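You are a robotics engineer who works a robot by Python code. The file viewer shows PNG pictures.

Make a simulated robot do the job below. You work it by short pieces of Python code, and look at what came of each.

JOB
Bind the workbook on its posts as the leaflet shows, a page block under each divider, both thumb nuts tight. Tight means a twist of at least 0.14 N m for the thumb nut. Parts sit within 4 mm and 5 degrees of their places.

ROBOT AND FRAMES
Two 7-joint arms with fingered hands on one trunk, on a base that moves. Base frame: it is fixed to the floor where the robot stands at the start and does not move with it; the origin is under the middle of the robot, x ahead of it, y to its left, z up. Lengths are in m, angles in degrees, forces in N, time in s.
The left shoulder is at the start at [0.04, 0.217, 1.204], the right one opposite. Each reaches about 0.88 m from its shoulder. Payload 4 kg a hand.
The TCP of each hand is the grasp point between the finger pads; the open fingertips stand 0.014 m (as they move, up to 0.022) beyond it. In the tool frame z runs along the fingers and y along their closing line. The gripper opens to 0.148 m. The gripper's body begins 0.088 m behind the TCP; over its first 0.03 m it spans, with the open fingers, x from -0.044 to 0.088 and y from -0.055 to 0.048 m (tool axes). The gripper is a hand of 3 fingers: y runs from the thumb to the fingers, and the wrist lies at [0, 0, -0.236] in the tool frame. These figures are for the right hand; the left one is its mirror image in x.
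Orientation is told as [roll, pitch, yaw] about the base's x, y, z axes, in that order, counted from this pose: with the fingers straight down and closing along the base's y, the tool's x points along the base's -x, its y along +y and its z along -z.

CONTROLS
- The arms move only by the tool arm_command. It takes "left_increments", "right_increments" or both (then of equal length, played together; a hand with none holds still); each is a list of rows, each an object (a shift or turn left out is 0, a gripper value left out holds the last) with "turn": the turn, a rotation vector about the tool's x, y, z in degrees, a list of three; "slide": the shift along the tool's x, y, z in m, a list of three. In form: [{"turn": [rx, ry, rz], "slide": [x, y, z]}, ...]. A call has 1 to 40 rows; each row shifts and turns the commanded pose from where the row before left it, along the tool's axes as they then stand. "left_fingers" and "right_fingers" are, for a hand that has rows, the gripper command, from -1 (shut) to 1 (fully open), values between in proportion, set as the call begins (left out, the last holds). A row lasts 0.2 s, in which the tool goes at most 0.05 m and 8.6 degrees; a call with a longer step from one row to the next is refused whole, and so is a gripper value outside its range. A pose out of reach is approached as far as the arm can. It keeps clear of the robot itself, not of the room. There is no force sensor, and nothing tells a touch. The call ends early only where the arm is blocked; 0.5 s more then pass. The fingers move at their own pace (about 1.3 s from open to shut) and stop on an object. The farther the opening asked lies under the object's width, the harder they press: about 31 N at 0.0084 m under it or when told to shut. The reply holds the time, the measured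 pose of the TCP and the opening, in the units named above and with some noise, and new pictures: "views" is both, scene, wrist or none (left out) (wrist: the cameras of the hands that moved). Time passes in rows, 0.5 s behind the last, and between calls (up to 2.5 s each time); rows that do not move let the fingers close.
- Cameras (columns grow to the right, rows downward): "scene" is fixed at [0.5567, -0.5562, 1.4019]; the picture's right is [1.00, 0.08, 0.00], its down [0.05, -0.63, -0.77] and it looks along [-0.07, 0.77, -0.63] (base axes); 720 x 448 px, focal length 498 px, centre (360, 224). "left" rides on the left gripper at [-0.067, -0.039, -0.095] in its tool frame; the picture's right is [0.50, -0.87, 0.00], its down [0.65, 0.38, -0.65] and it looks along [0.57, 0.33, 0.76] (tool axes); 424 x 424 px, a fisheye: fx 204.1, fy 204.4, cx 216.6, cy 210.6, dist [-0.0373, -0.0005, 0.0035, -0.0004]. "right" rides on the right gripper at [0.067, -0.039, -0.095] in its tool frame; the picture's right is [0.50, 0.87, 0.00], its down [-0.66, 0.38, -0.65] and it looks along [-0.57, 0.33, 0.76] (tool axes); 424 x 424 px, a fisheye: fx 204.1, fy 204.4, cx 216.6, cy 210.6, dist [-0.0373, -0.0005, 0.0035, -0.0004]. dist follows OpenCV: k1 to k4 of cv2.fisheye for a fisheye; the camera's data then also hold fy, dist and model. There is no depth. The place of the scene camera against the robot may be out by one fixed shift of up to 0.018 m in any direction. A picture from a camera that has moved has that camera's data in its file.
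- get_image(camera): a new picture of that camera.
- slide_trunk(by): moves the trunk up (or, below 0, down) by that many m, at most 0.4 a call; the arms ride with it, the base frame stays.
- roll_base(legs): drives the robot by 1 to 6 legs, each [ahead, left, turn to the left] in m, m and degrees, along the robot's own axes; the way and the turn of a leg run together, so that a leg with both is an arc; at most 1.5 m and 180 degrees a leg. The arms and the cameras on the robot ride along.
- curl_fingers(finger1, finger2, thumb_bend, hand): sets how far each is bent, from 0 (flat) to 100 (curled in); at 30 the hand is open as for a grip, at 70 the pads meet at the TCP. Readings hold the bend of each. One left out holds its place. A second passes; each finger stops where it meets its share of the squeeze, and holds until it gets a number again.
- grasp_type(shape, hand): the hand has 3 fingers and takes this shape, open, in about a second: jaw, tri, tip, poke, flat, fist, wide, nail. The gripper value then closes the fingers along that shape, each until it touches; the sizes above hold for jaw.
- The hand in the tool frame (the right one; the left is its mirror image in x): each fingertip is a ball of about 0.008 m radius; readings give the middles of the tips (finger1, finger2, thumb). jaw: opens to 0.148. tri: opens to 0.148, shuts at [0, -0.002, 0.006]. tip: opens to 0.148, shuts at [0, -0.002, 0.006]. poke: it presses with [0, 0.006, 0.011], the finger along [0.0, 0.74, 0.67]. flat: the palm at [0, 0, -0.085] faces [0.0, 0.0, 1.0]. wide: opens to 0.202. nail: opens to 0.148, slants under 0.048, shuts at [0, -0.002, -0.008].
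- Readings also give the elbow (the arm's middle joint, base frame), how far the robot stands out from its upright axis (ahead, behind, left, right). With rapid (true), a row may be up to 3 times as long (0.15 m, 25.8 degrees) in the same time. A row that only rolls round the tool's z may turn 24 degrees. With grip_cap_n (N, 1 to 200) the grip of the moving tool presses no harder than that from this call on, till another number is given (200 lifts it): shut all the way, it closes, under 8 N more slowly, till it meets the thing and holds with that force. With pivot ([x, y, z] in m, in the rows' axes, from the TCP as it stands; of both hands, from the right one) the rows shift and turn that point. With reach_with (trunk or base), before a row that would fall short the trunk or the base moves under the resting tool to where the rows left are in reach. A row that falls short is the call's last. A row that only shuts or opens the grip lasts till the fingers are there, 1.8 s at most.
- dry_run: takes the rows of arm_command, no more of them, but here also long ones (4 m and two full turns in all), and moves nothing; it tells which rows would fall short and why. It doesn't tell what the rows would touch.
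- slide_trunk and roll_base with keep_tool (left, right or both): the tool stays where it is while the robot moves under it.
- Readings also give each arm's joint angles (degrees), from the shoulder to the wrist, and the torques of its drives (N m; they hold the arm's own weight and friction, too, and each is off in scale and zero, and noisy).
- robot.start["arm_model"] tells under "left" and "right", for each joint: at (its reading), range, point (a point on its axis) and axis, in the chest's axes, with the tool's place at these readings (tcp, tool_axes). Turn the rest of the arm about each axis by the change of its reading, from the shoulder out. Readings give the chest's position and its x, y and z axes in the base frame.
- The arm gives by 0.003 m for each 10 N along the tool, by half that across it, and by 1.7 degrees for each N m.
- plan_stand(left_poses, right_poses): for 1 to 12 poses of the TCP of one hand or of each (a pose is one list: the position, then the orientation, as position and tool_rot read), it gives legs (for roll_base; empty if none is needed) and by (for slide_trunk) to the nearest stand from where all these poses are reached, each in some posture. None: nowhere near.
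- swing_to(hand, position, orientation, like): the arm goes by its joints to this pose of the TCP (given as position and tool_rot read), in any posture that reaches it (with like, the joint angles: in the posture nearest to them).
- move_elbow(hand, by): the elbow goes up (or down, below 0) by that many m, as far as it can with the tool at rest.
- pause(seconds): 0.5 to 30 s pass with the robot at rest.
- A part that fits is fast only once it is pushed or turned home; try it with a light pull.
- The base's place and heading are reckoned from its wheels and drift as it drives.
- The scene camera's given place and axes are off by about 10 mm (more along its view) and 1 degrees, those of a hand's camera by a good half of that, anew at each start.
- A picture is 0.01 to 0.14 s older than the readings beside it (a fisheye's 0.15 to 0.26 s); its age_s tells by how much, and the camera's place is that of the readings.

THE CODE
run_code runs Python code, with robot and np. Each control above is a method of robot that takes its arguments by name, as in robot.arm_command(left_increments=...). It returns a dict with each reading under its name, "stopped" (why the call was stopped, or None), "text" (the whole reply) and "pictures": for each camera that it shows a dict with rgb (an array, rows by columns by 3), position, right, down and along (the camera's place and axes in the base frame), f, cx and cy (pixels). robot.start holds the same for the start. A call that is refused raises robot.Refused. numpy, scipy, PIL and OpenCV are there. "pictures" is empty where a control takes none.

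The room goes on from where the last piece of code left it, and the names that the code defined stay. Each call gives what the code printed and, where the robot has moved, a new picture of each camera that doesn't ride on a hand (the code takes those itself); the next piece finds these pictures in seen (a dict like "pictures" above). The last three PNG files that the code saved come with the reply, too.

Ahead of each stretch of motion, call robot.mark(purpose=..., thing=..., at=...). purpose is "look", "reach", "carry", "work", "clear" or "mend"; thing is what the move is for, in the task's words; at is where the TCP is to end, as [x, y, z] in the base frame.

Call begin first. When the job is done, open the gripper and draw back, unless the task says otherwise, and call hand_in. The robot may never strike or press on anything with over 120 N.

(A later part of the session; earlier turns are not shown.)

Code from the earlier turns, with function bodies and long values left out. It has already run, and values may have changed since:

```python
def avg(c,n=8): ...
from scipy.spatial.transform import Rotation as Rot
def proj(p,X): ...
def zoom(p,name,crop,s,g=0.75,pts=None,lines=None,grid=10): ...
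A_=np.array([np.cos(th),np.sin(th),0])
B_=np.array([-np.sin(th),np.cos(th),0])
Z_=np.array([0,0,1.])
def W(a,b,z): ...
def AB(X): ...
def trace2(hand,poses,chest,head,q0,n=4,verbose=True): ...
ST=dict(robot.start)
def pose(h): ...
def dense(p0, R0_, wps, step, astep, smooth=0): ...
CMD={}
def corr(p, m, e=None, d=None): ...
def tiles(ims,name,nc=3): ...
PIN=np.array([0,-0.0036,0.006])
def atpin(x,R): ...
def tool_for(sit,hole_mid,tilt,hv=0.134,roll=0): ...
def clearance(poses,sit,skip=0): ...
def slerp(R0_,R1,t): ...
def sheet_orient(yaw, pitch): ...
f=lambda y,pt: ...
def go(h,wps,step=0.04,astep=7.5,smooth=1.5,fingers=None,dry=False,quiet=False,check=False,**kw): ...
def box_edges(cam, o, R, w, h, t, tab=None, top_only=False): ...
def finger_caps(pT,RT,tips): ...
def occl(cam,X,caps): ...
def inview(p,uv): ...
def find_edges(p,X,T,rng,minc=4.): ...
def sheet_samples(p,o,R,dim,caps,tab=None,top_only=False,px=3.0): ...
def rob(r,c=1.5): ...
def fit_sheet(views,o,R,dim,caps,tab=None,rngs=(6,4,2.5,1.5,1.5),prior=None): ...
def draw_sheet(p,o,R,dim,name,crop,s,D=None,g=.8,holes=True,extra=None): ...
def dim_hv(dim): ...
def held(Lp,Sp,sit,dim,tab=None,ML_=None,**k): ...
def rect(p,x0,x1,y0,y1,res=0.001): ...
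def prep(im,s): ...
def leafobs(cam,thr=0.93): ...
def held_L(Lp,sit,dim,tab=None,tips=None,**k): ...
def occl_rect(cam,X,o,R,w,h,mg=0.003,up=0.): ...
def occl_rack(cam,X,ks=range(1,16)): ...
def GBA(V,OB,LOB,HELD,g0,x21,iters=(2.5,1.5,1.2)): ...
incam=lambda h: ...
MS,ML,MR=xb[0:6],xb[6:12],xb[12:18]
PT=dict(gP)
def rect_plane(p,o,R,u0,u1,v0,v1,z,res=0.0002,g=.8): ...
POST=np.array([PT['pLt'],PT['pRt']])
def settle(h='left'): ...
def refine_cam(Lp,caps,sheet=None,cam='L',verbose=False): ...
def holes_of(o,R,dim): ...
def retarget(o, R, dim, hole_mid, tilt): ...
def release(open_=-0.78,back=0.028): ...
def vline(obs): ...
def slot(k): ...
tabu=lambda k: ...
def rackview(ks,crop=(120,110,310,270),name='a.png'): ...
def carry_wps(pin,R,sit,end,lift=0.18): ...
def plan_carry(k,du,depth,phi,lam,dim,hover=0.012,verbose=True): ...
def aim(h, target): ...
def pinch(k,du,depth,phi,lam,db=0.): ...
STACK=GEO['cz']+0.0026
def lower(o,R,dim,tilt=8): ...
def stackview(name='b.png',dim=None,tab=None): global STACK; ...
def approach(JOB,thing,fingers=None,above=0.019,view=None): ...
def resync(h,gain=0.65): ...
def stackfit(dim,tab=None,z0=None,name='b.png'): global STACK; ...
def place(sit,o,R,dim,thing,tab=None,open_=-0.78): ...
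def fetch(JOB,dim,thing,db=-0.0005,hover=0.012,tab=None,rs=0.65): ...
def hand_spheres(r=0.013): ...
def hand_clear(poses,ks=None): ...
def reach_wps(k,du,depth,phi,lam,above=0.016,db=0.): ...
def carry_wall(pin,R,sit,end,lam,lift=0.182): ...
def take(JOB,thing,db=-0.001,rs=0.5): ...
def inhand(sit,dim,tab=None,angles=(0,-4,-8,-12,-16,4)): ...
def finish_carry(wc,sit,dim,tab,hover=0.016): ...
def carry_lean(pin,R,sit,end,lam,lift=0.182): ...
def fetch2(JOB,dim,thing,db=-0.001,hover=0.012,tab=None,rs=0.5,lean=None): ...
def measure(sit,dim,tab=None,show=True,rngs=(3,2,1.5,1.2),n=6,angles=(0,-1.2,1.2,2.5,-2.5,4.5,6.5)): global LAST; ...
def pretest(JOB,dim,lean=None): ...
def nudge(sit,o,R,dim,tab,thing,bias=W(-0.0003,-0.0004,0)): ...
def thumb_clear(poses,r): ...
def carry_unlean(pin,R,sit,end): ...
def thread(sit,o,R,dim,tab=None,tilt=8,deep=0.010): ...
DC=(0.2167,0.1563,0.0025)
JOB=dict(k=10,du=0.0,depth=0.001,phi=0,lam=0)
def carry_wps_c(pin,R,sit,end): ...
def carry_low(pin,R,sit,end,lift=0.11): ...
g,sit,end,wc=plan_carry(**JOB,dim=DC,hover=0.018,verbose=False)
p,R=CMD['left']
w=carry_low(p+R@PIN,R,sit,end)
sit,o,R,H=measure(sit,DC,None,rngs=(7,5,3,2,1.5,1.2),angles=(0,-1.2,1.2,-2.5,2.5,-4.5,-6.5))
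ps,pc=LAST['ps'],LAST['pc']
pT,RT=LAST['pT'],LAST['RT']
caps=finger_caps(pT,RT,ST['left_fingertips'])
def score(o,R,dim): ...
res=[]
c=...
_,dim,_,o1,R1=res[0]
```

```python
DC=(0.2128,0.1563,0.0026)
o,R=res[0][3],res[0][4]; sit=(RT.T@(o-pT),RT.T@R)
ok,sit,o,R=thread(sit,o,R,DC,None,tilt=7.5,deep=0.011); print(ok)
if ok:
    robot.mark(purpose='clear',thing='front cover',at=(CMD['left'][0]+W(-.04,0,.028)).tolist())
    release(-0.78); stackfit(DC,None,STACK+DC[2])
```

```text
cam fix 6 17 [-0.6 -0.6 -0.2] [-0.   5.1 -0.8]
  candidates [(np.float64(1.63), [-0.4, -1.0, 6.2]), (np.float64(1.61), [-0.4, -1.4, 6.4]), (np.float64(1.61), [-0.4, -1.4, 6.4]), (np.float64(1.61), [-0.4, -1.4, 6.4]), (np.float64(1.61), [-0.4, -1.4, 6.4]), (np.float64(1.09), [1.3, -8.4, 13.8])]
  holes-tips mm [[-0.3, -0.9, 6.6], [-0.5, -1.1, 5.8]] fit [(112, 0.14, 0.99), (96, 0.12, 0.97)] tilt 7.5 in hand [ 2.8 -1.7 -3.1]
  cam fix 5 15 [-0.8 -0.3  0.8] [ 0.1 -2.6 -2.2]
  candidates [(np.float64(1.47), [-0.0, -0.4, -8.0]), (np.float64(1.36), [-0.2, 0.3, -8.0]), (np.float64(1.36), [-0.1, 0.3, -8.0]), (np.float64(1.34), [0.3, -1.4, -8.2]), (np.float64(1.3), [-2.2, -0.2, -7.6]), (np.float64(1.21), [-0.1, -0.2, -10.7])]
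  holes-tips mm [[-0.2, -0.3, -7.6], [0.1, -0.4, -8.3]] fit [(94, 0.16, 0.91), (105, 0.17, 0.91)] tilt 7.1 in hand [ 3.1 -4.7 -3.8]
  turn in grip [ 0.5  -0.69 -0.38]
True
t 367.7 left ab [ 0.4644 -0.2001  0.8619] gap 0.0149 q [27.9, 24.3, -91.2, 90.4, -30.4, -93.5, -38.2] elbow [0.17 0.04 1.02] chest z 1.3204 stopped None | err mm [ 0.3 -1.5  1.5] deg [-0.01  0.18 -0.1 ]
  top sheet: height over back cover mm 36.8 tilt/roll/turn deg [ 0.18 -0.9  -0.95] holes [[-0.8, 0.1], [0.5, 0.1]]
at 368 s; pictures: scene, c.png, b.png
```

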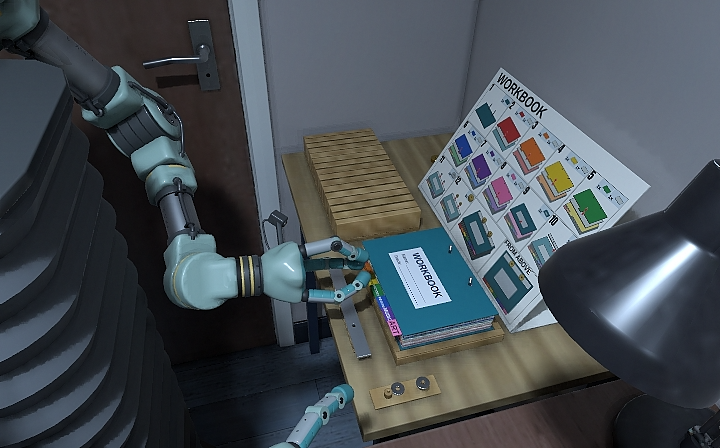

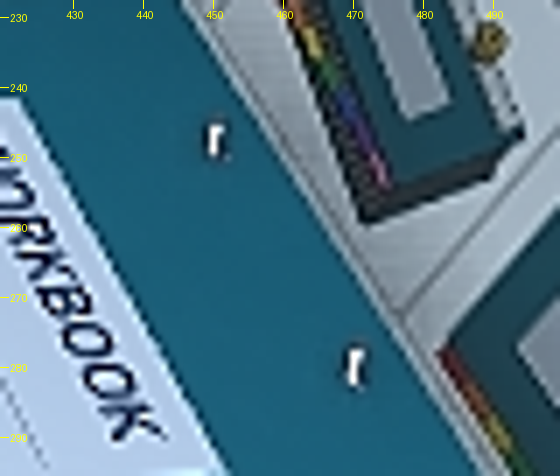

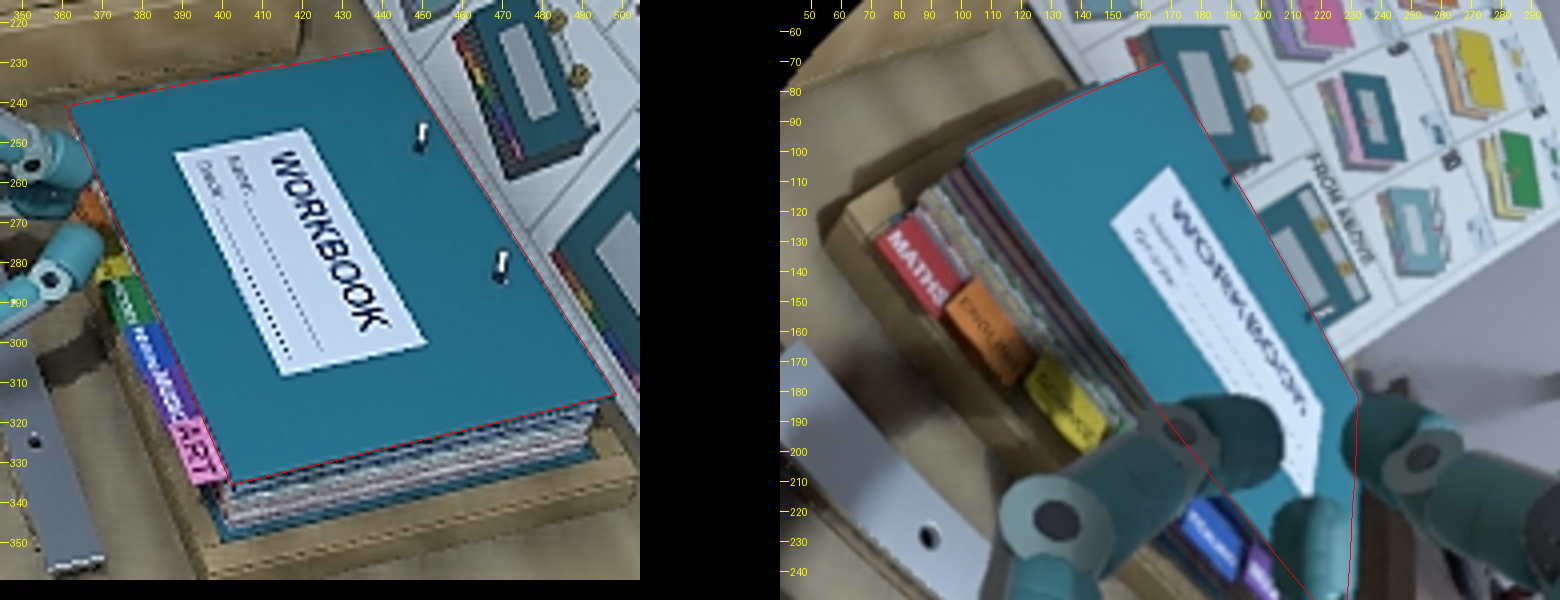

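```python
S=avg('scene',16); L=avg('left',12); Rp=avg('right',12)
ps=corr(S,MS); pc=corr(L,ML); pr=corr(Rp,MR)
zoom(ps,'a.png',(410,150,600,340),8,0.9)
zoom(pc,'b.png',(100,0,330,180),7,0.8)
tiles([zoom(ps,None,(320,255,380,365),7,0.8),zoom(ps,None,(365,365,445,415),12,0.8)],'c.png',2)
print({k:(AB(v).round(4).tolist() if hasattr(v,'shape') and v.shape==(3,) else v) for k,v in PT.items()})
print(ST['text'] if 'text' in ST else ST.keys())
```

```text
{'1N': [0.4475, -0.0166, 0.9148], '1F': [0.6565, -0.0135, 0.9148], '2N': [0.4472, 0.0059, 0.9148], '2F': [0.6562, 0.009, 0.9148], '3N': [0.4468, 0.0283, 0.9148], '3F': [0.6559, 0.0314, 0.9148], '4N': [0.4465, 0.0508, 0.9148], '4F': [0.6555, 0.0539, 0.9148], '5N': [0.4462, 0.0733, 0.9148], '5F': [0.6552, 0.0764, 0.9148], '6N': [0.4458, 0.0957, 0.9148], '6F': [0.6549, 0.0988, 0.9148], '7N': [0.4455, 0.1182, 0.9148], '7F': [0.6545, 0.1213, 0.9148], '8N': [0.4452, 0.1407, 0.9148], '8F': [0.6542, 0.1438, 0.9148], '9N': [0.4448, 0.1631, 0.9148], '9F': [0.6539, 0.1663, 0.9148], '10N': [0.4407, 0.1856, 0.9226], '10F': [0.6573, 0.1888, 0.9226], '11N': [0.4442, 0.2081, 0.9148], '11F': [0.6532, 0.2112, 0.9148], '12N': [0.4438, 0.2306, 0.9148], '12F': [0.6529, 0.2337, 0.9148], '13N': [0.4435, 0.253, 0.9148], '13F': [0.6525, 0.2561, 0.9148], '14N': [0.4432, 0.2755, 0.9148], '14F': [0.6522, 0.2786, 0.9148], '15N': [0.4428, 0.298, 0.9148], '15F': [0.6519, 0.3011, 0.9148], '1BN': [0.4475, -0.0166, 0.7663], 'cNL': [0.4996, -0.0941, 0.7796], 'cFL': [0.6559, -0.0922, 0.7796], 'cFR': [0.6586, -0.3088, 0.7796], 'cNR': [0.5024, -0.3108, 0.7796], 'pLb': [0.6401, -0.1608, 0.7796], 'pRb': [0.6411, -0.2405, 0.7796], 'pLt': [0.6401, -0.1608, 0.8325], 'pRt': [0.6411, -0.2405, 0.8325], 'bNL': [0.4343, -0.1037, 0.7748], 'bFL': [0.4566, -0.1034, 0.7748],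 'bFR': [0.4594, -0.3022, 0.7748], 'bNR': [0.437, -0.3025, 0.7748], 'bhL': [0.4463, -0.1631, 0.7748], 'bhR': [0.4474, -0.2428, 0.7748], 'w1': [0.4823, -0.3611, 0.7637], 'w2': [0.5187, -0.3649, 0.7697], 'wbFL': [0.5406, -0.3508, 0.7617], 'wbNL': [0.4428, -0.3513, 0.76], 'tabC': [0.4166, -0.4132, 0.7576], '1t1': [0.4775, -0.0152, 0.931], '1t2': [0.5061, -0.015, 0.9301], '12t2': [0.6529, 0.2351, 0.9305], '15t1': [0.5336, 0.3011, 0.9304], '15t2': [0.5608, 0.2959, 0.9319], 'tabL': [0.4108, 0.3319, 0.7537], 'lfTL': [0.8319, 0.1104, 1.0238], 'lfTR': [0.8378, -0.3073, 1.024], 'lfBR': [0.6891, -0.309, 0.7628], 'nut1': [0.8206, 0.1541, 0.7696], 'nut2': [0.7656, 0.205, 0.7617], 'f1': [0.7914, 0.0628, 0.9517], 'f2': [0.7912, -0.0158, 0.9498], 'f3': [0.7924, -0.0986, 0.9499], 'f4': [0.7933, -0.1779, 0.9499], 'f5': [0.7943, -0.2575, 0.9499], 'f6': [0.7469, 0.0635, 0.8749], 'f7': [0.748, -0.0172, 0.875], 'f8': [0.7492, -0.0996, 0.8753], 'f9': [0.7501, -0.179, 0.8752], 'f10': [0.7517, -0.2533, 0.8762], 'fb': [0.7089, -0.1188, 0.8051], 'fa': [0.7103, -0.2383, 0.8051], 't2': [0.8258, -0.0301, 1.0093]}
t: 367.7
left_position: [0.5048, -0.0292, 0.8619]
left_tool_rot: [-83.8, 2.9, 110.5]
left_finger_gap: 0.0149
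left_shape: jaw
left_bend: [66.0, 65.0, 66.0]
left_fingertips: [[-0.0131, 0.0082, 0.0065], [0.0142, 0.0077, 0.0059], [0.0003, -0.0163, 0.0063]]
left_joint angles: [27.9, 24.3, -91.2, 90.4, -30.4, -93.5, -38.2]
left_joint torques: [8.84, 0.95, 5.74, 4.29, -1.04, -0.66, -0.1]
left_elbow: [0.1448, 0.0959, 1.0169]
right_position: [0.5219, -0.36, 0.8791]
right_tool_rot: [-9.4, -44.6, 62.5]
right_finger_gap: 0.148
right_shape: jaw
right_bend: [30.0, 30.0, 30.0]
right_fingertips: [[0.0711, 0.0412, 0.0054], [-0.0704, 0.0414, 0.0056], [0.0004, -0.083, 0.0059]]
right_joint angles: [19.7, 62.0, -66.6, 125.1, 16.8, -47.6, -32.3]
right_joint torques: [6.89, 8.3, 4.07, 3.32, -0.35, 0.32, -0.12]
right_elbow: [0.3543, -0.7469, 1.1416]
left joints allow a turn about the tool's z of: [190.0, -130.0]
trunk travel left (down, up): [-0.491, 0.015]
robot x, y, heading: [0.0708, -0.2898, 19.9]
stands out: [0.517, 0.276, 0.403, 0.6]
chest position: [0.0726, -0.2904, 1.3204]
chest axes: [[0.9408, 0.3391, -0.0028], [-0.3391, 0.9408, 0.0009], [0.003, 0.0001, 1.0]]
at 368 s; pictures: a.png, b.png, c.png
```

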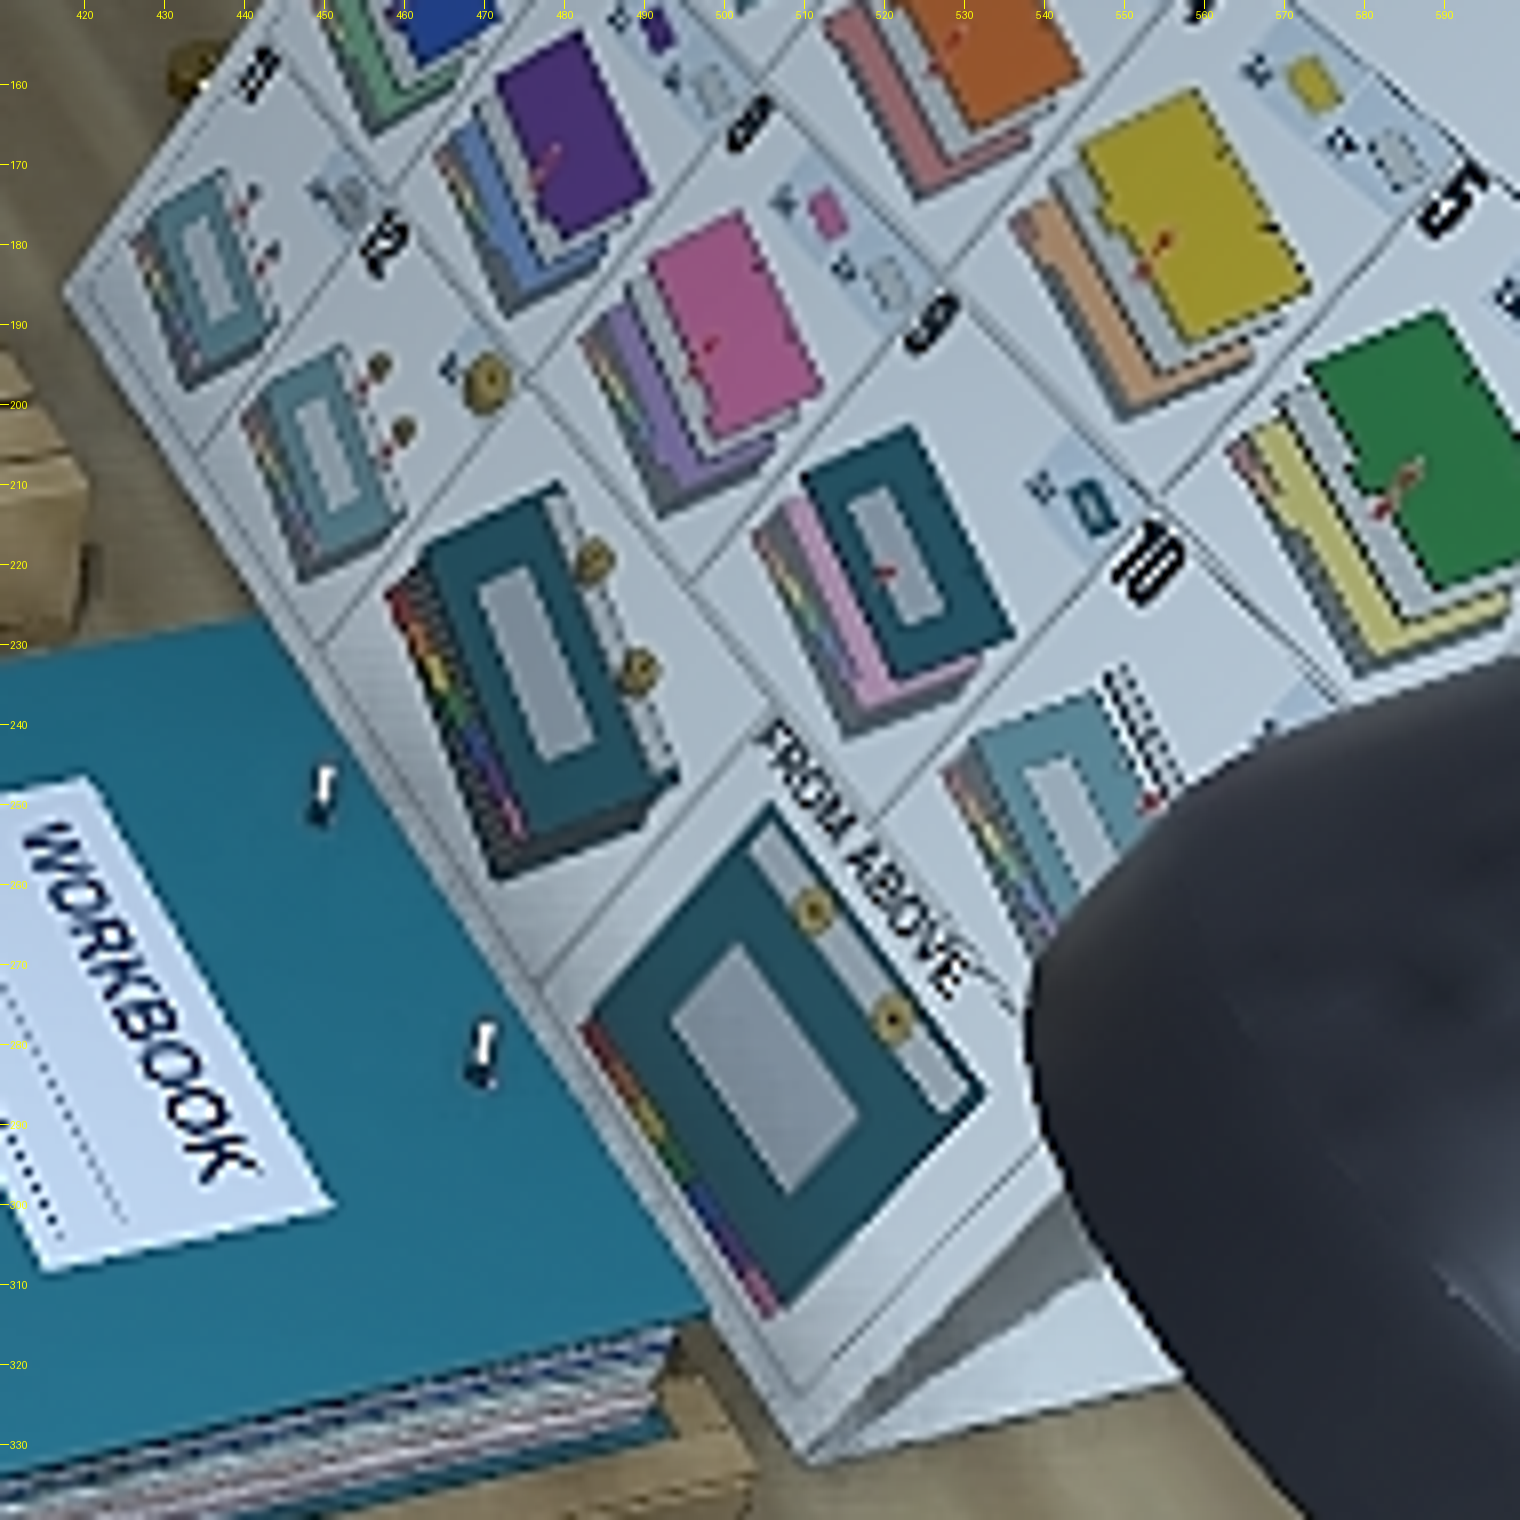

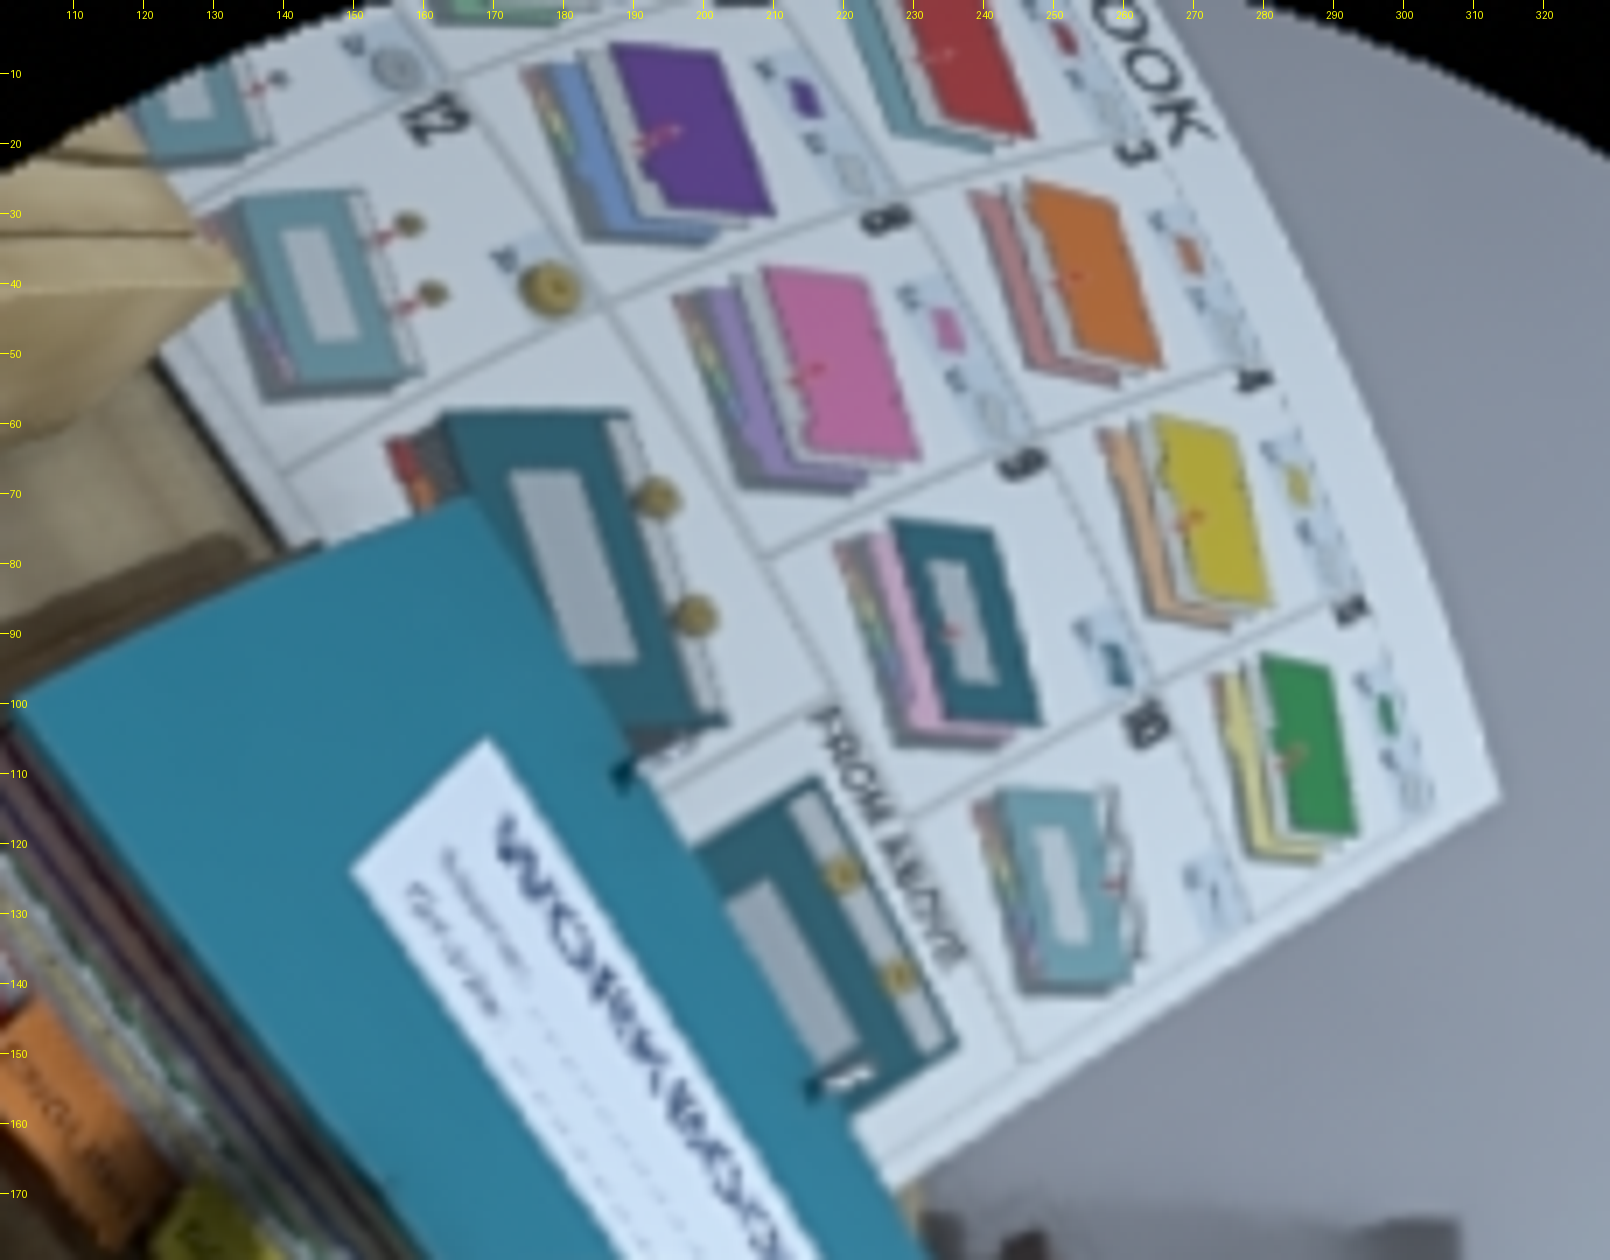

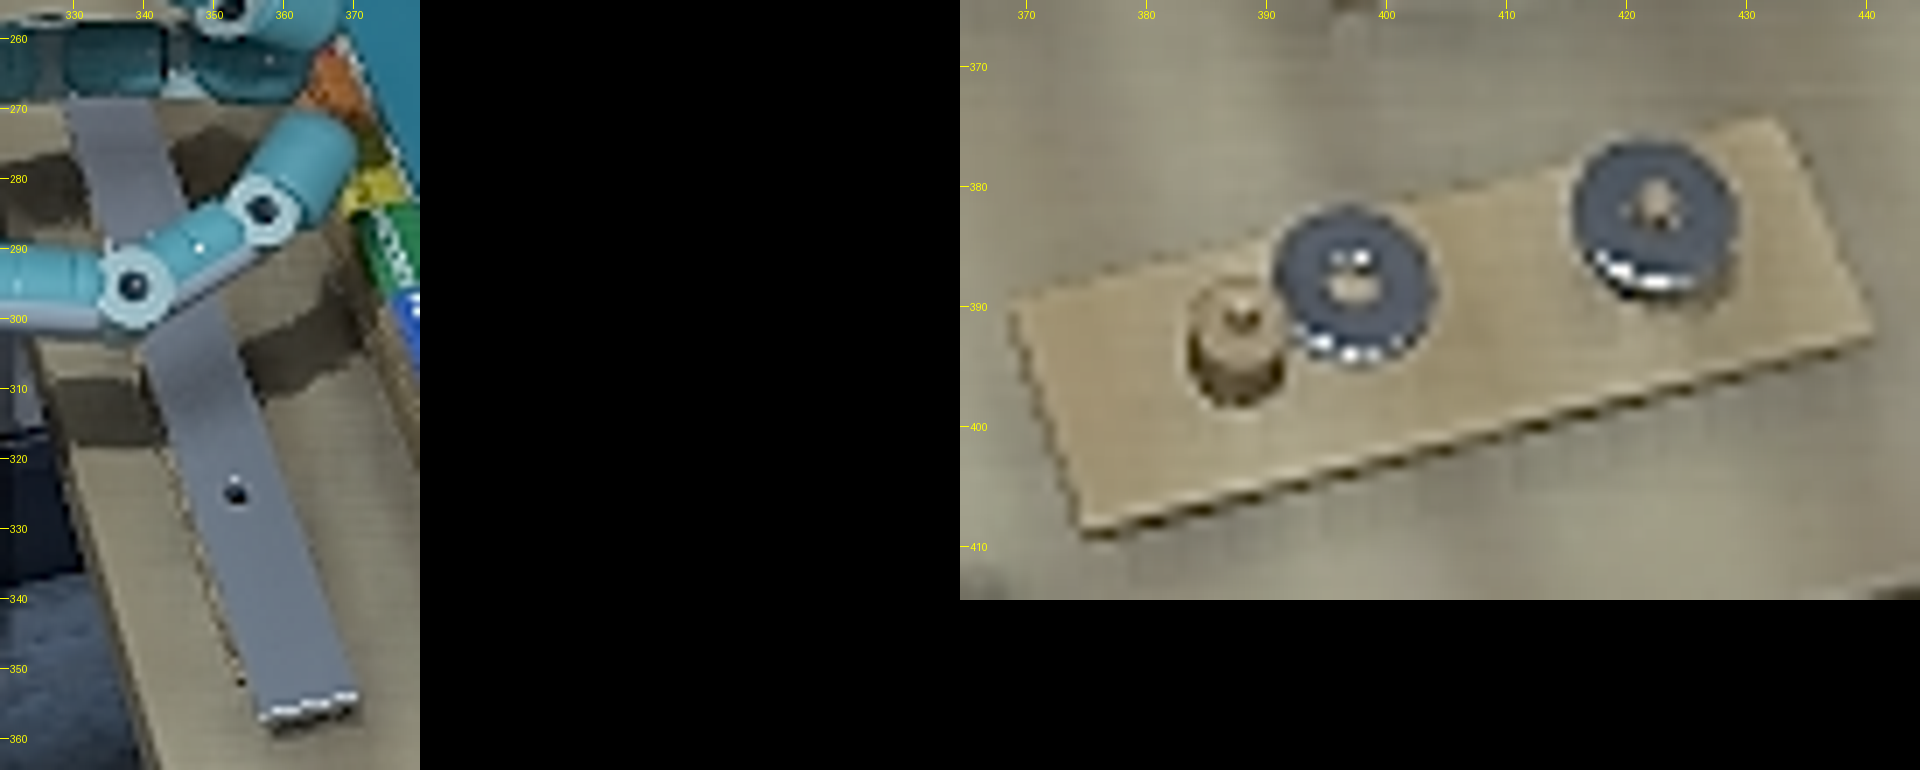

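```python
def vert(psi,tilt=0,taz=180):
    # fingers down, tool y at azimuth psi (deg from +a); the wrist leans by tilt toward azimuth taz
    y=A_*np.cos(np.radians(psi))+B_*np.sin(np.radians(psi)); z=-Z_; R=np.array([np.cross(y,z),y,z]).T
    e=A_*np.cos(np.radians(taz))+B_*np.sin(np.radians(taz))
    return Rot.from_rotvec(np.cross(Z_,e)*np.radians(tilt)).as_matrix()@R
q0=np.array(ST['left_joint angles']); ch=np.array(ST['chest position']); hd=19.9
p,R=CMD['left']
for sgn in(1,-1):
    print('roll',sgn)
    wp=[]
    for t in(.25,.5,.75,1.):
        Rm=slerp(R,vert(180,5),t)@Rot.from_euler('z',sgn*180*t,degrees=True).as_matrix()
        wp.append((W(0.45,-0.2,0.88),Rm))
    wp.append((W(0.451,-0.203,0.783),wp[-1][1]))
    q,_=trace2('left',wp,ch,hd,q0)
```

```text
roll 1
[ 0.45 -0.2   0.88] [  38.   29.  -94.  109.    2. -100.  -94.] 0.0 35 elbow [0.21 0.07 1.06] wrist [ 0.24 -0.2   0.98]
[ 0.45 -0.2   0.88] [  57.   29. -105.  113.   36.  -99. -135.] 0.0 30 elbow [0.28 0.07 1.13] wrist [ 0.28 -0.2   1.05]
[ 0.45 -0.2   0.88] [  91.   13. -142.  108.   56.  -60. -172.] 0.004 0 elbow [ 0.36 -0.02  1.31] wrist [ 0.35 -0.2   1.09]
[ 0.45 -0.2   0.88] [ 111.   -9. -147.  102.  -60.    9. -113.] 0.299 0 elbow [ 0.35 -0.15  1.43] wrist [ 0.38 -0.3   1.19]
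[ 0.451 -0.203  0.783] [  69.   17. -117.   79. -129.   63. -122.] 0.0 24 elbow [ 0.33 -0.    1.18] wrist [ 0.43 -0.2   1.02]
roll -1
[ 0.45 -0.2   0.88] [ 21.  27. -72. 109.  -9. -87. -25.] 0.0 35 elbow [0.14 0.06 1.01] wrist [ 0.24 -0.2   0.98]
[ 0.45 -0.2   0.88] [ 14.  18. -47. 113.  19. -96.  -9.] 0.0 31 elbow [0.11 0.01 0.98] wrist [ 0.28 -0.2   1.05]
[ 0.45 -0.2   0.88] [  18.    7.  -31.  108.   45. -122.   30.] 0.0 30 elbow [ 0.14 -0.05  0.98] wrist [ 0.35 -0.2   1.09]
[ 0.45 -0.2   0.88] [  46.   21.  -63.   94.   86. -118.   99.] 0.0 30 elbow [0.27 0.03 1.09] wrist [ 0.43 -0.2   1.11]
[ 0.451 -0.203  0.783] [ 42.  18. -68.  79.  72. -97.  84.] 0.0 41 elbow [0.25 0.01 1.07] wrist [ 0.43 -0.2   1.02]
at 368 s; pictures: none, as the robot has not moved
```

```python
qb=q.copy()
def stand(a,b,turn,z): return W(a,b,z),19.9+turn
for (a,b,turn,z) in [(0.13,-0.15,-30,1.32),(0.12,-0.15,-30,1.27)]:
    ch2,hd2=stand(a,b,turn,z); print('stand',a,b,turn,z)
    wp=[(W(0.647,-0.2,0.86),vert(0,5)),(W(0.647,-0.2,0.83),vert(0,5)),
        (W(0.52,-0.365,0.86),vert(90)),(W(0.52,-0.365,0.78),vert(90)),(W(0.64,-0.24,0.86),vert(90)),
        (W(0.482,-0.36,0.86),vert(70)),(W(0.482,-0.36,0.77),vert(70)),(W(0.64,-0.16,0.86),vert(90)),
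        (W(0.66,0.0,0.92),vert(150)),(W(0.765,0.205,0.90),vert(180)),(W(0.765,0.205,0.78),vert(180)),(W(0.82,0.155,0.78),vert(180)),(W(0.64,-0.16,0.85),vert(180)),(W(0.64,-0.24,0.85),vert(180))]
    q,_=trace2('left',wp,ch2,hd2,qb)
```

```text
stand 0.13 -0.15 -30 1.32
[ 0.647 -0.2    0.86 ] [  44.   36.  -63.   96.   85. -109.  117.] 0.0 46 elbow [0.56 0.07 1.11] wrist [ 0.63 -0.2   1.09]
[ 0.647 -0.2    0.83 ] [  42.   34.  -63.   92.   80. -104.  113.] 0.0 49 elbow [0.55 0.07 1.1 ] wrist [ 0.63 -0.2   1.06]
[ 0.52  -0.365  0.86 ] [  20.  -23.    0.   88.   23. -139.  172.] 0.09 0 elbow [ 0.32 -0.18  1.02] wrist [ 0.55 -0.33  1.08]
[ 0.52  -0.365  0.78 ] [  19.  -22.   -7.   74.   22. -119.  172.] 0.06 0 elbow [ 0.32 -0.17  1.01] wrist [ 0.52 -0.36  1.02]
[ 0.64 -0.24  0.86] [  28.  -19.   19.   88.   28. -141.  156.] 0.0 2 elbow [ 0.38 -0.17  1.03] wrist [ 0.64 -0.24  1.1 ]
[ 0.482 -0.36   0.86 ] [  15.  -23.  -11.   93.   36. -148.  169.] 0.039 0 elbow [ 0.29 -0.17  1.01] wrist [ 0.49 -0.34  1.08]
[ 0.482 -0.36   0.77 ] [  15.  -16.  -20.   79.   33. -122.  165.] 0.0 0 elbow [ 0.32 -0.14  0.99] wrist [ 0.48 -0.36  1.01]
[ 0.64 -0.16  0.86] [  26.  -19.   29.   98.   28. -145.  145.] 0.0 4 elbow [ 0.37 -0.16  1.02] wrist [ 0.64 -0.16  1.1 ]
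[0.66 0.   0.92] [  57.  -20.   81.  110.  -19. -120.  136.] 0.0 1 elbow [ 0.48 -0.21  1.13] wrist [ 0.66 -0.    1.16]
[0.765 0.205 0.9  ] [ 73.  18. 107.  71. -53. -88. 143.] 0.0 12 elbow [ 0.62 -0.02  1.22] wrist [0.76 0.2  1.14]
[0.765 0.205 0.78 ] [ 58.  23. 112.  48. -51. -77. 151.] 0.0 21 elbow [0.59 0.03 1.14] wrist [0.76 0.2  1.02]
[0.82  0.155 0.78 ] [ 56.  31. 111.  16. -63. -74. 172.] 0.023 0 elbow [0.58 0.08 1.15] wrist [0.82 0.15 1.02]
[ 0.64 -0.16  0.85] [ 93. -21. 146.  97. -74. -41. 144.] 0.0 1 elbow [ 0.51 -0.25  1.31] wrist [ 0.64 -0.16  1.09]
[ 0.64 -0.24  0.85] [ 93. -23. 147.  87. -89. -39. 166.] 0.042 0 elbow [ 0.5  -0.26  1.32] wrist [ 0.66 -0.21  1.09]
stand 0.12 -0.15 -30 1.27
[ 0.647 -0.2    0.86 ] [  56.   40.  -72.  100.   94. -108.  121.] 0.0 44 elbow [0.58 0.08 1.11] wrist [ 0.63 -0.2   1.09]
[ 0.647 -0.2    0.83 ] [  53.   39.  -73.   97.   89. -104.  118.] 0.0 45 elbow [0.58 0.07 1.1 ] wrist [ 0.63 -0.2   1.06]
[ 0.52  -0.365  0.86 ] [ 112.  -17. -147.   96.  153.  -19.  172.] 0.186 0 elbow [ 0.48 -0.25  1.38] wrist [ 0.45 -0.4   1.14]
[ 0.52  -0.365  0.78 ] [ 102.  -19. -147.   89.  150.  -15.  172.] 0.236 0 elbow [ 0.48 -0.26  1.32] wrist [ 0.43 -0.41  1.09]
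[ 0.64 -0.24  0.86] [ 108.   10. -147.   96.  125.  -27.  172.] 0.233 0 elbow [ 0.59 -0.11  1.36] wrist [ 0.6  -0.29  1.15]
[ 0.482 -0.36   0.86 ] [ 112.  -19. -147.  100.  137.  -17.  172.] 0.201 0 elbow [ 0.47 -0.26  1.37] wrist [ 0.42 -0.39  1.13]
[ 0.482 -0.36   0.77 ] [ 101.  -22. -147.   93.  134.  -12.  172.] 0.227 0 elbow [ 0.47 -0.28  1.31] wrist [ 0.4  -0.41  1.07]
[ 0.64 -0.16  0.86] [ 122.   13. -147.  118.  117.   -8.  172.] 0.346 0 elbow [ 0.57 -0.08  1.44] wrist [ 0.53 -0.25  1.22]
[0.66 0.   0.92] [ 170.   24. -147.  144.  164.   13.  149.] 0.694 0 elbow [0.4  0.09 1.6 ] wrist [ 0.42 -0.12  1.43]
[0.765 0.205 0.9  ] [ 115.   73. -147.   77.  122.  -62.  172.] 0.857 0 elbow [0.54 0.26 1.3 ] wrist [0.77 0.17 1.17]
[0.765 0.205 0.78 ] [  88.   60. -147.   61.  148.  -38.  172.] 0.275 0 elbow [0.58 0.19 1.24] wrist [0.78 0.16 1.04]
[0.82  0.155 0.78 ] [  74.   49. -142.   35.  161.  -57.  172.] 0.131 0 elbow [0.59 0.13 1.18] wrist [0.82 0.15 1.02]
[ 0.64 -0.16  0.85] [ 125.   12. -147.  131.  164.   19.  172.] 0.935 0 elbow [ 0.56 -0.08  1.46] wrist [ 0.48 -0.22  1.22]
[ 0.64 -0.24  0.85] [ 120.    0. -147.  120.  164.   15.  172.] 0.475 0 elbow [ 0.53 -0.16  1.43] wrist [ 0.47 -0.28  1.19]
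at 368 s; pictures: none, as the robot has not moved
```

```python
for (a,b,turn,z) in [(0.13,-0.17,-30,1.32),(0.125,-0.18,-30,1.25),(0.125,-0.20,-35,1.25)]:
    ch2,hd2=stand(a,b,turn,z); print('stand',a,b,turn,z)
    wp=[(W(0.647,-0.2,0.86),vert(0,5)),(W(0.647,-0.2,0.83),vert(0,5)),
        (W(0.52,-0.365,0.86),vert(-140)),(W(0.52,-0.365,0.78),vert(-140)),(W(0.64,-0.24,0.86),vert(-120)),
        (W(0.482,-0.36,0.86),vert(-170)),(W(0.482,-0.36,0.77),vert(-170)),(W(0.64,-0.16,0.86),vert(-120)),
        (W(0.66,0.05,0.90),vert(-120)),(W(0.765,0.205,0.87),vert(-120)),(W(0.765,0.205,0.775),vert(-120)),(W(0.82,0.155,0.775),vert(-120)),(W(0.64,-0.16,0.85),vert(-120)),(W(0.64,-0.24,0.85),vert(-120))]
    q,_=trace2('left',wp,ch2,hd2,qb,n=8)
    # right fingertips after the ride
    pR,RR=pose('right'); X=pR+np.array(ST['right_fingertips'])@RR.T; Rz=Rot.from_euler('z',turn,degrees=True).as_matrix()
    print('right tips',AB((X-ch)@Rz.T+ch2).round(3).tolist(),'elbow',AB(Rz@(np.array(ST['right_elbow'])-ch)+ch2).round(3))
```

```text
stand 0.13 -0.17 -30 1.32
[ 0.647 -0.2    0.86 ] [  44.   39.  -64.   99.   85. -108.  116.] 0.0 44 elbow [0.56 0.07 1.12] wrist [ 0.63 -0.2   1.09]
[ 0.647 -0.2    0.83 ] [  42.   38.  -65.   95.   80. -102.  112.] 0.0 46 elbow [0.55 0.07 1.1 ] wrist [ 0.63 -0.2   1.06]
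[ 0.52  -0.365  0.86 ] [  54.   15.  -80.   91.   91. -109.   -2.] 0.0 38 elbow [ 0.56 -0.09  1.11] wrist [ 0.52 -0.37  1.1 ]
[ 0.52  -0.365  0.78 ] [ 47.  12. -80.  79.  79. -98. -14.] 0.0 35 elbow [ 0.52 -0.09  1.08] wrist [ 0.52 -0.37  1.02]
[ 0.64 -0.24  0.86] [  53.   35.  -74.   91.   92. -101.   -5.] 0.0 38 elbow [0.58 0.03 1.14] wrist [ 0.64 -0.24  1.1 ]
[ 0.482 -0.36   0.86 ] [  55.   15.  -85.   97.   91. -109.  -24.] 0.0 38 elbow [ 0.56 -0.09  1.12] wrist [ 0.48 -0.36  1.1 ]
[ 0.482 -0.36   0.77 ] [ 46.  12. -85.  83.  77. -97. -38.] 0.0 35 elbow [ 0.52 -0.09  1.07] wrist [ 0.48 -0.36  1.01]
[ 0.64 -0.16  0.86] [ 50.  47. -75. 100.  91. -97.  -8.] 0.0 40 elbow [0.58 0.11 1.15] wrist [ 0.64 -0.16  1.1 ]
[0.66 0.05 0.9 ] [ 42.  77. -69. 107.  95. -81. -35.] 0.0 36 elbow [0.51 0.26 1.25] wrist [0.66 0.05 1.14]
[0.765 0.205 0.87 ] [ 40.  74. -65.  64. 110. -75. -82.] 0.0 41 elbow [0.52 0.25 1.23] wrist [0.76 0.2  1.11]
[0.765 0.205 0.775] [ 34.  60. -61.  43. 107. -67. -95.] 0.0 41 elbow [0.53 0.2  1.16] wrist [0.76 0.2  1.01]
[0.82  0.155 0.775] [  42.   45.  -35.   21.   84.  -79. -101.] 0.011 9 elbow [0.57 0.11 1.14] wrist [0.81 0.15 1.01]
[ 0.64 -0.16  0.85] [  38.   43.  -57.   99.   89. -108.  -10.] 0.0 42 elbow [0.55 0.1  1.11] wrist [ 0.64 -0.16  1.09]
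[ 0.64 -0.24  0.85] [  46.   32.  -64.   90.   89. -108.   -6.] 0.0 46 elbow [0.56 0.03 1.11] wrist [ 0.64 -0.24  1.09]
right tips [[0.316, -0.529, 0.82], [0.414, -0.507, 0.919], [0.378, -0.641, 0.884]] elbow [-0.039 -0.679  1.141]
stand 0.125 -0.18 -30 1.25
[ 0.647 -0.2    0.86 ] [  58.   45.  -75.  106.   96. -107.  123.] 0.0 38 elbow [0.59 0.08 1.11] wrist [ 0.63 -0.2   1.09]
[ 0.647 -0.2    0.83 ] [  56.   44.  -76.  103.   92. -103.  120.] 0.0 38 elbow [0.59 0.07 1.1 ] wrist [ 0.63 -0.2   1.06]
[ 0.52  -0.365  0.86 ] [  65.   19.  -85.  100.  102. -110.    5.] 0.0 38 elbow [ 0.59 -0.09  1.11] wrist [ 0.52 -0.37  1.1 ]
[ 0.52  -0.365  0.78 ] [  56.   17.  -86.   91.   90. -102.   -4.] 0.0 40 elbow [ 0.56 -0.09  1.06] wrist [ 0.52 -0.37  1.02]
[ 0.64 -0.24  0.86] [  64.   40.  -81.   99.  102. -103.    1.] 0.0 43 elbow [0.6  0.04 1.13] wrist [ 0.64 -0.24  1.1 ]
[ 0.482 -0.36   0.86 ] [  66.   18.  -89.  106.  102. -110.  -17.] 0.0 38 elbow [ 0.59 -0.1   1.11] wrist [ 0.48 -0.36  1.1 ]
[ 0.482 -0.36   0.77 ] [  55.   16.  -89.   96.   88. -102.  -27.] 0.0 39 elbow [ 0.56 -0.09  1.05] wrist [ 0.48 -0.36  1.01]
[ 0.64 -0.16  0.86] [ 63.  52. -81. 107. 101. -99.  -4.] 0.0 36 elbow [0.59 0.11 1.14] wrist [ 0.64 -0.16  1.1 ]
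[0.66 0.05 0.9 ] [ 57.  83. -76. 112. 105. -89. -34.] 0.0 31 elbow [0.5  0.27 1.22] wrist [0.66 0.05 1.14]
[0.765 0.205 0.87 ] [ 53.  80. -74.  69. 115. -82. -78.] 0.0 37 elbow [0.51 0.26 1.2 ] wrist [0.76 0.2  1.11]
[0.765 0.205 0.775] [ 42.  71. -71.  56. 112. -70. -88.] 0.0 49 elbow [0.52 0.23 1.15] wrist [0.76 0.2  1.01]
[0.82  0.155 0.775] [ 49.  57. -63.  37. 107. -81. -90.] 0.0 35 elbow [0.56 0.15 1.12] wrist [0.82 0.15 1.01]
[ 0.64 -0.16  0.85] [  58.   51.  -77.  107.   99. -101.   -4.] 0.0 37 elbow [0.59 0.11 1.13] wrist [ 0.64 -0.16  1.09]
[ 0.64 -0.24  0.85] [  62.   39.  -79.   98.  101. -104.    0.] 0.0 38 elbow [0.6  0.03 1.12] wrist [ 0.64 -0.24  1.09]
right tips [[0.311, -0.539, 0.75], [0.409, -0.517, 0.849], [0.373, -0.651, 0.814]] elbow [-0.044 -0.689  1.071]
stand 0.125 -0.2 -35 1.25
[ 0.647 -0.2    0.86 ] [  51.   54.  -68.  112.   96. -107.  124.] 0.0 32 elbow [0.6  0.08 1.11] wrist [ 0.63 -0.2   1.09]
[ 0.647 -0.2    0.83 ] [  49.   53.  -70.  110.   90. -103.  120.] 0.0 32 elbow [0.59 0.07 1.1 ] wrist [ 0.63 -0.2   1.06]
[ 0.52  -0.365  0.86 ] [  64.   28.  -84.  108.  102. -110.   10.] 0.0 31 elbow [ 0.61 -0.1   1.11] wrist [ 0.52 -0.37  1.1 ]
[ 0.52  -0.365  0.78 ] [  54.   26.  -85.   99.   89. -103.    0.] 0.0 37 elbow [ 0.58 -0.1   1.06] wrist [ 0.52 -0.37  1.02]
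[ 0.64 -0.24  0.86] [  62.   49.  -79.  106.  101. -102.    2.] 0.0 38 elbow [0.62 0.04 1.13] wrist [ 0.64 -0.24  1.1 ]
[ 0.482 -0.36   0.86 ] [  64.   26.  -88.  114.  101. -110.  -12.] 0.0 30 elbow [ 0.61 -0.11  1.11] wrist [ 0.48 -0.36  1.1 ]
[ 0.482 -0.36   0.77 ] [  53.   25.  -88.  104.   87. -103.  -23.] 0.0 31 elbow [ 0.58 -0.1   1.05] wrist [ 0.48 -0.36  1.01]
[ 0.64 -0.16  0.86] [ 58.  62. -79. 113.  99. -96.  -4.] 0.0 30 elbow [0.6  0.11 1.15] wrist [ 0.64 -0.16  1.1 ]
[0.66 0.05 0.9 ] [ 52.  93. -76. 113. 104. -79. -40.] 0.0 28 elbow [0.5  0.25 1.25] wrist [0.66 0.05 1.14]
[0.765 0.205 0.87 ] [ 49.  88. -79.  69. 120. -74. -86.] 0.0 35 elbow [0.52 0.23 1.23] wrist [0.76 0.2  1.11]
[0.765 0.205 0.775] [ 28.  77. -62.  56. 118. -66. -94.] 0.0 43 elbow [0.53 0.21 1.16] wrist [0.76 0.2  1.01]
[0.82  0.155 0.775] [ 38.  64. -54.  40. 109. -79. -93.] 0.0 38 elbow [0.56 0.15 1.12] wrist [0.82 0.15 1.01]
[ 0.64 -0.16  0.85] [  48.   60.  -67.  112.   98. -102.   -4.] 0.0 32 elbow [0.58 0.11 1.12] wrist [ 0.64 -0.16  1.09]
[ 0.64 -0.24  0.85] [  54.   48.  -71.  105.  100. -107.    2.] 0.0 33 elbow [0.6  0.04 1.11] wrist [ 0.64 -0.24  1.09]
right tips [[0.279, -0.574, 0.75], [0.379, -0.561, 0.849], [0.331, -0.691, 0.814]] elbow [-0.087 -0.693  1.071]
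at 368 s; pictures: none, as the robot has not moved
```

```python
def blend(p0,R0,p1,R1,roll,n,lift=0.,ease=True,pw=1.0):
    # R1 is reached by the shortest swing of the tool's z plus a roll about it of about `roll` degrees
    z0,z1=R0[:,2],R1[:,2]; ax=np.cross(z0,z1); ang=np.arctan2(np.linalg.norm(ax),z0@z1); ax=ax/(np.linalg.norm(ax)+1e-12)
    Rs=Rot.from_rotvec(ax*ang).as_matrix()@R0; rr=np.degrees(Rot.from_matrix(Rs.T@R1).as_rotvec()[2]); rr+=360*round((roll-rr)/360)
    out=[]
    for t in np.linspace(0,1,n+1)[1:]:
        s=1-(1-t)**pw
        out.append((p0+(p1-p0)*t+Z_*lift*np.sin(np.pi*t),Rot.from_rotvec(ax*ang*s).as_matrix()@R0@Rot.from_euler('z',rr*t,degrees=True).as_matrix()))
    return out
def hand_pts(r=0.03):
    C,rad=hand_spheres(r); 
    for i,ang in enumerate((30,150,270)):
        e=np.array([np.cos(np.radians(ang)),np.sin(np.radians(ang)),0]); k=np.clip((r-.008)/.074,0,1)
        C[5*i+1]=(e*r+[0,0,.006]+e*(.027+.05*k)+[0,0,-.010-.009*k])/2; C[5*i+2]=e*(.027+.05*k)+[0,0,-.010-.009*k]; C[5*i+3]=e*(.044+.022*k)+[0,0,-.041-.009*k]
    return C,rad
BOX={'stack':((.500,-.309,.75),(.659,-.092,.8175)),'tabs':((.488,-.307,.75),(.505,-.095,.815)),'rack':((.455,-.035,.75),(.645,.31,.815)),'table':((.415,-.41,.5),(.86,.33,.762)),'postL':((.637,-.164,.8),(.643,-.158,.833)),'postR':((.638,-.2435,.8),(.644,-.2375,.833))}
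def room(poses,r=0.03,keys=None):
    C,rad=hand_pts(r); out={}
    for p,R in poses:
        X=AB(p+C@R.T)
        for k,(lo,hi) in BOX.items():
            d=(np.linalg.norm(np.maximum(np.maximum(np.array(lo)-X,X-np.array(hi)),0),axis=1)-rad).min(); out.setdefault(k,[]).append(d)
        s=np.clip(((X[:,0]-.687)*.149+(X[:,2]-.763)*.261)/(.149**2+.261**2),0,1); Q=np.stack([.687+.149*s,np.clip(X[:,1],-.309,.111),.763+.261*s],1)
        out.setdefault('leaflet',[]).append((np.linalg.norm(X-Q,axis=1)-rad).min())
        out.setdefault('walls',[]).append((np.minimum(.88-X[:,0],.3475-X[:,1])-rad).min())
        out.setdefault('lamp',[]).append((np.linalg.norm(X-[.60,-.54,1.14],axis=1)-rad-.1).min())
    return {k:round(float(min(v)),3) for k,v in out.items() if min(v)<0.06}
p,R=CMD['left']; Rb=vert(0.8,5)
pre=W(0.449,-0.2,0.812)
for pw in(1.0,1.6):
    w=blend(p,R,W(0.445,-0.2,0.85),Rb,-180,6,lift=0.025,pw=pw)+[(pre,Rb,0.02)]
    P=dense(p,R,w,0.03,8,1.5); print(pw,len(P),room(P),go('left',w,step=0.03,astep=8,dry=True))
    q,_=trace2('left',w,ch,hd,q0)
```

```text
28 every row is in reach
1.0 28 {'stack': 0.023, 'tabs': 0.012, 'table': 0.032} True
[ 0.461 -0.199  0.871] [ 25.  27. -79. 102. -18. -86. -29.] 0.0 42 elbow [0.15 0.06 1.02] wrist [ 0.24 -0.2   0.95]
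[ 0.458 -0.199  0.879] [ 20.  25. -64. 110.   1. -87. -20.] 0.0 34 elbow [0.13 0.05 1.01] wrist [ 0.26 -0.2   1.  ]
[ 0.455 -0.199  0.88 ] [ 15.  18. -47. 113.  19. -96.  -8.] 0.0 31 elbow [0.12 0.01 0.99] wrist [ 0.29 -0.2   1.05]
[ 0.451 -0.2    0.875] [  14.    8.  -32.  110.   34. -112.   11.] 0.0 31 elbow [ 0.12 -0.05  0.98] wrist [ 0.33 -0.2   1.08]
[ 0.448 -0.2    0.864] [  25.   12.  -39.  103.   57. -124.   56.] 0.0 31 elbow [ 0.18 -0.02  1.  ] wrist [ 0.37 -0.2   1.09]
[ 0.445 -0.2    0.85 ] [  45.   22.  -66.   91.   81. -112.   96.] 0.0 38 elbow [0.26 0.03 1.08] wrist [ 0.42 -0.2   1.08]
Traceback (most recent call last):
  File "code127", line 33, in <module>
    q,_=trace2('left',w,ch,hd,q0)
        ~~~~~~^^^^^^^^^^^^^^^^^^^
  File "code7", line 31, in trace2
    for p1,R1 in poses:
        ^^^^^
ValueError: too many values to unpack (expected 2)
at 368 s; pictures: scene
```

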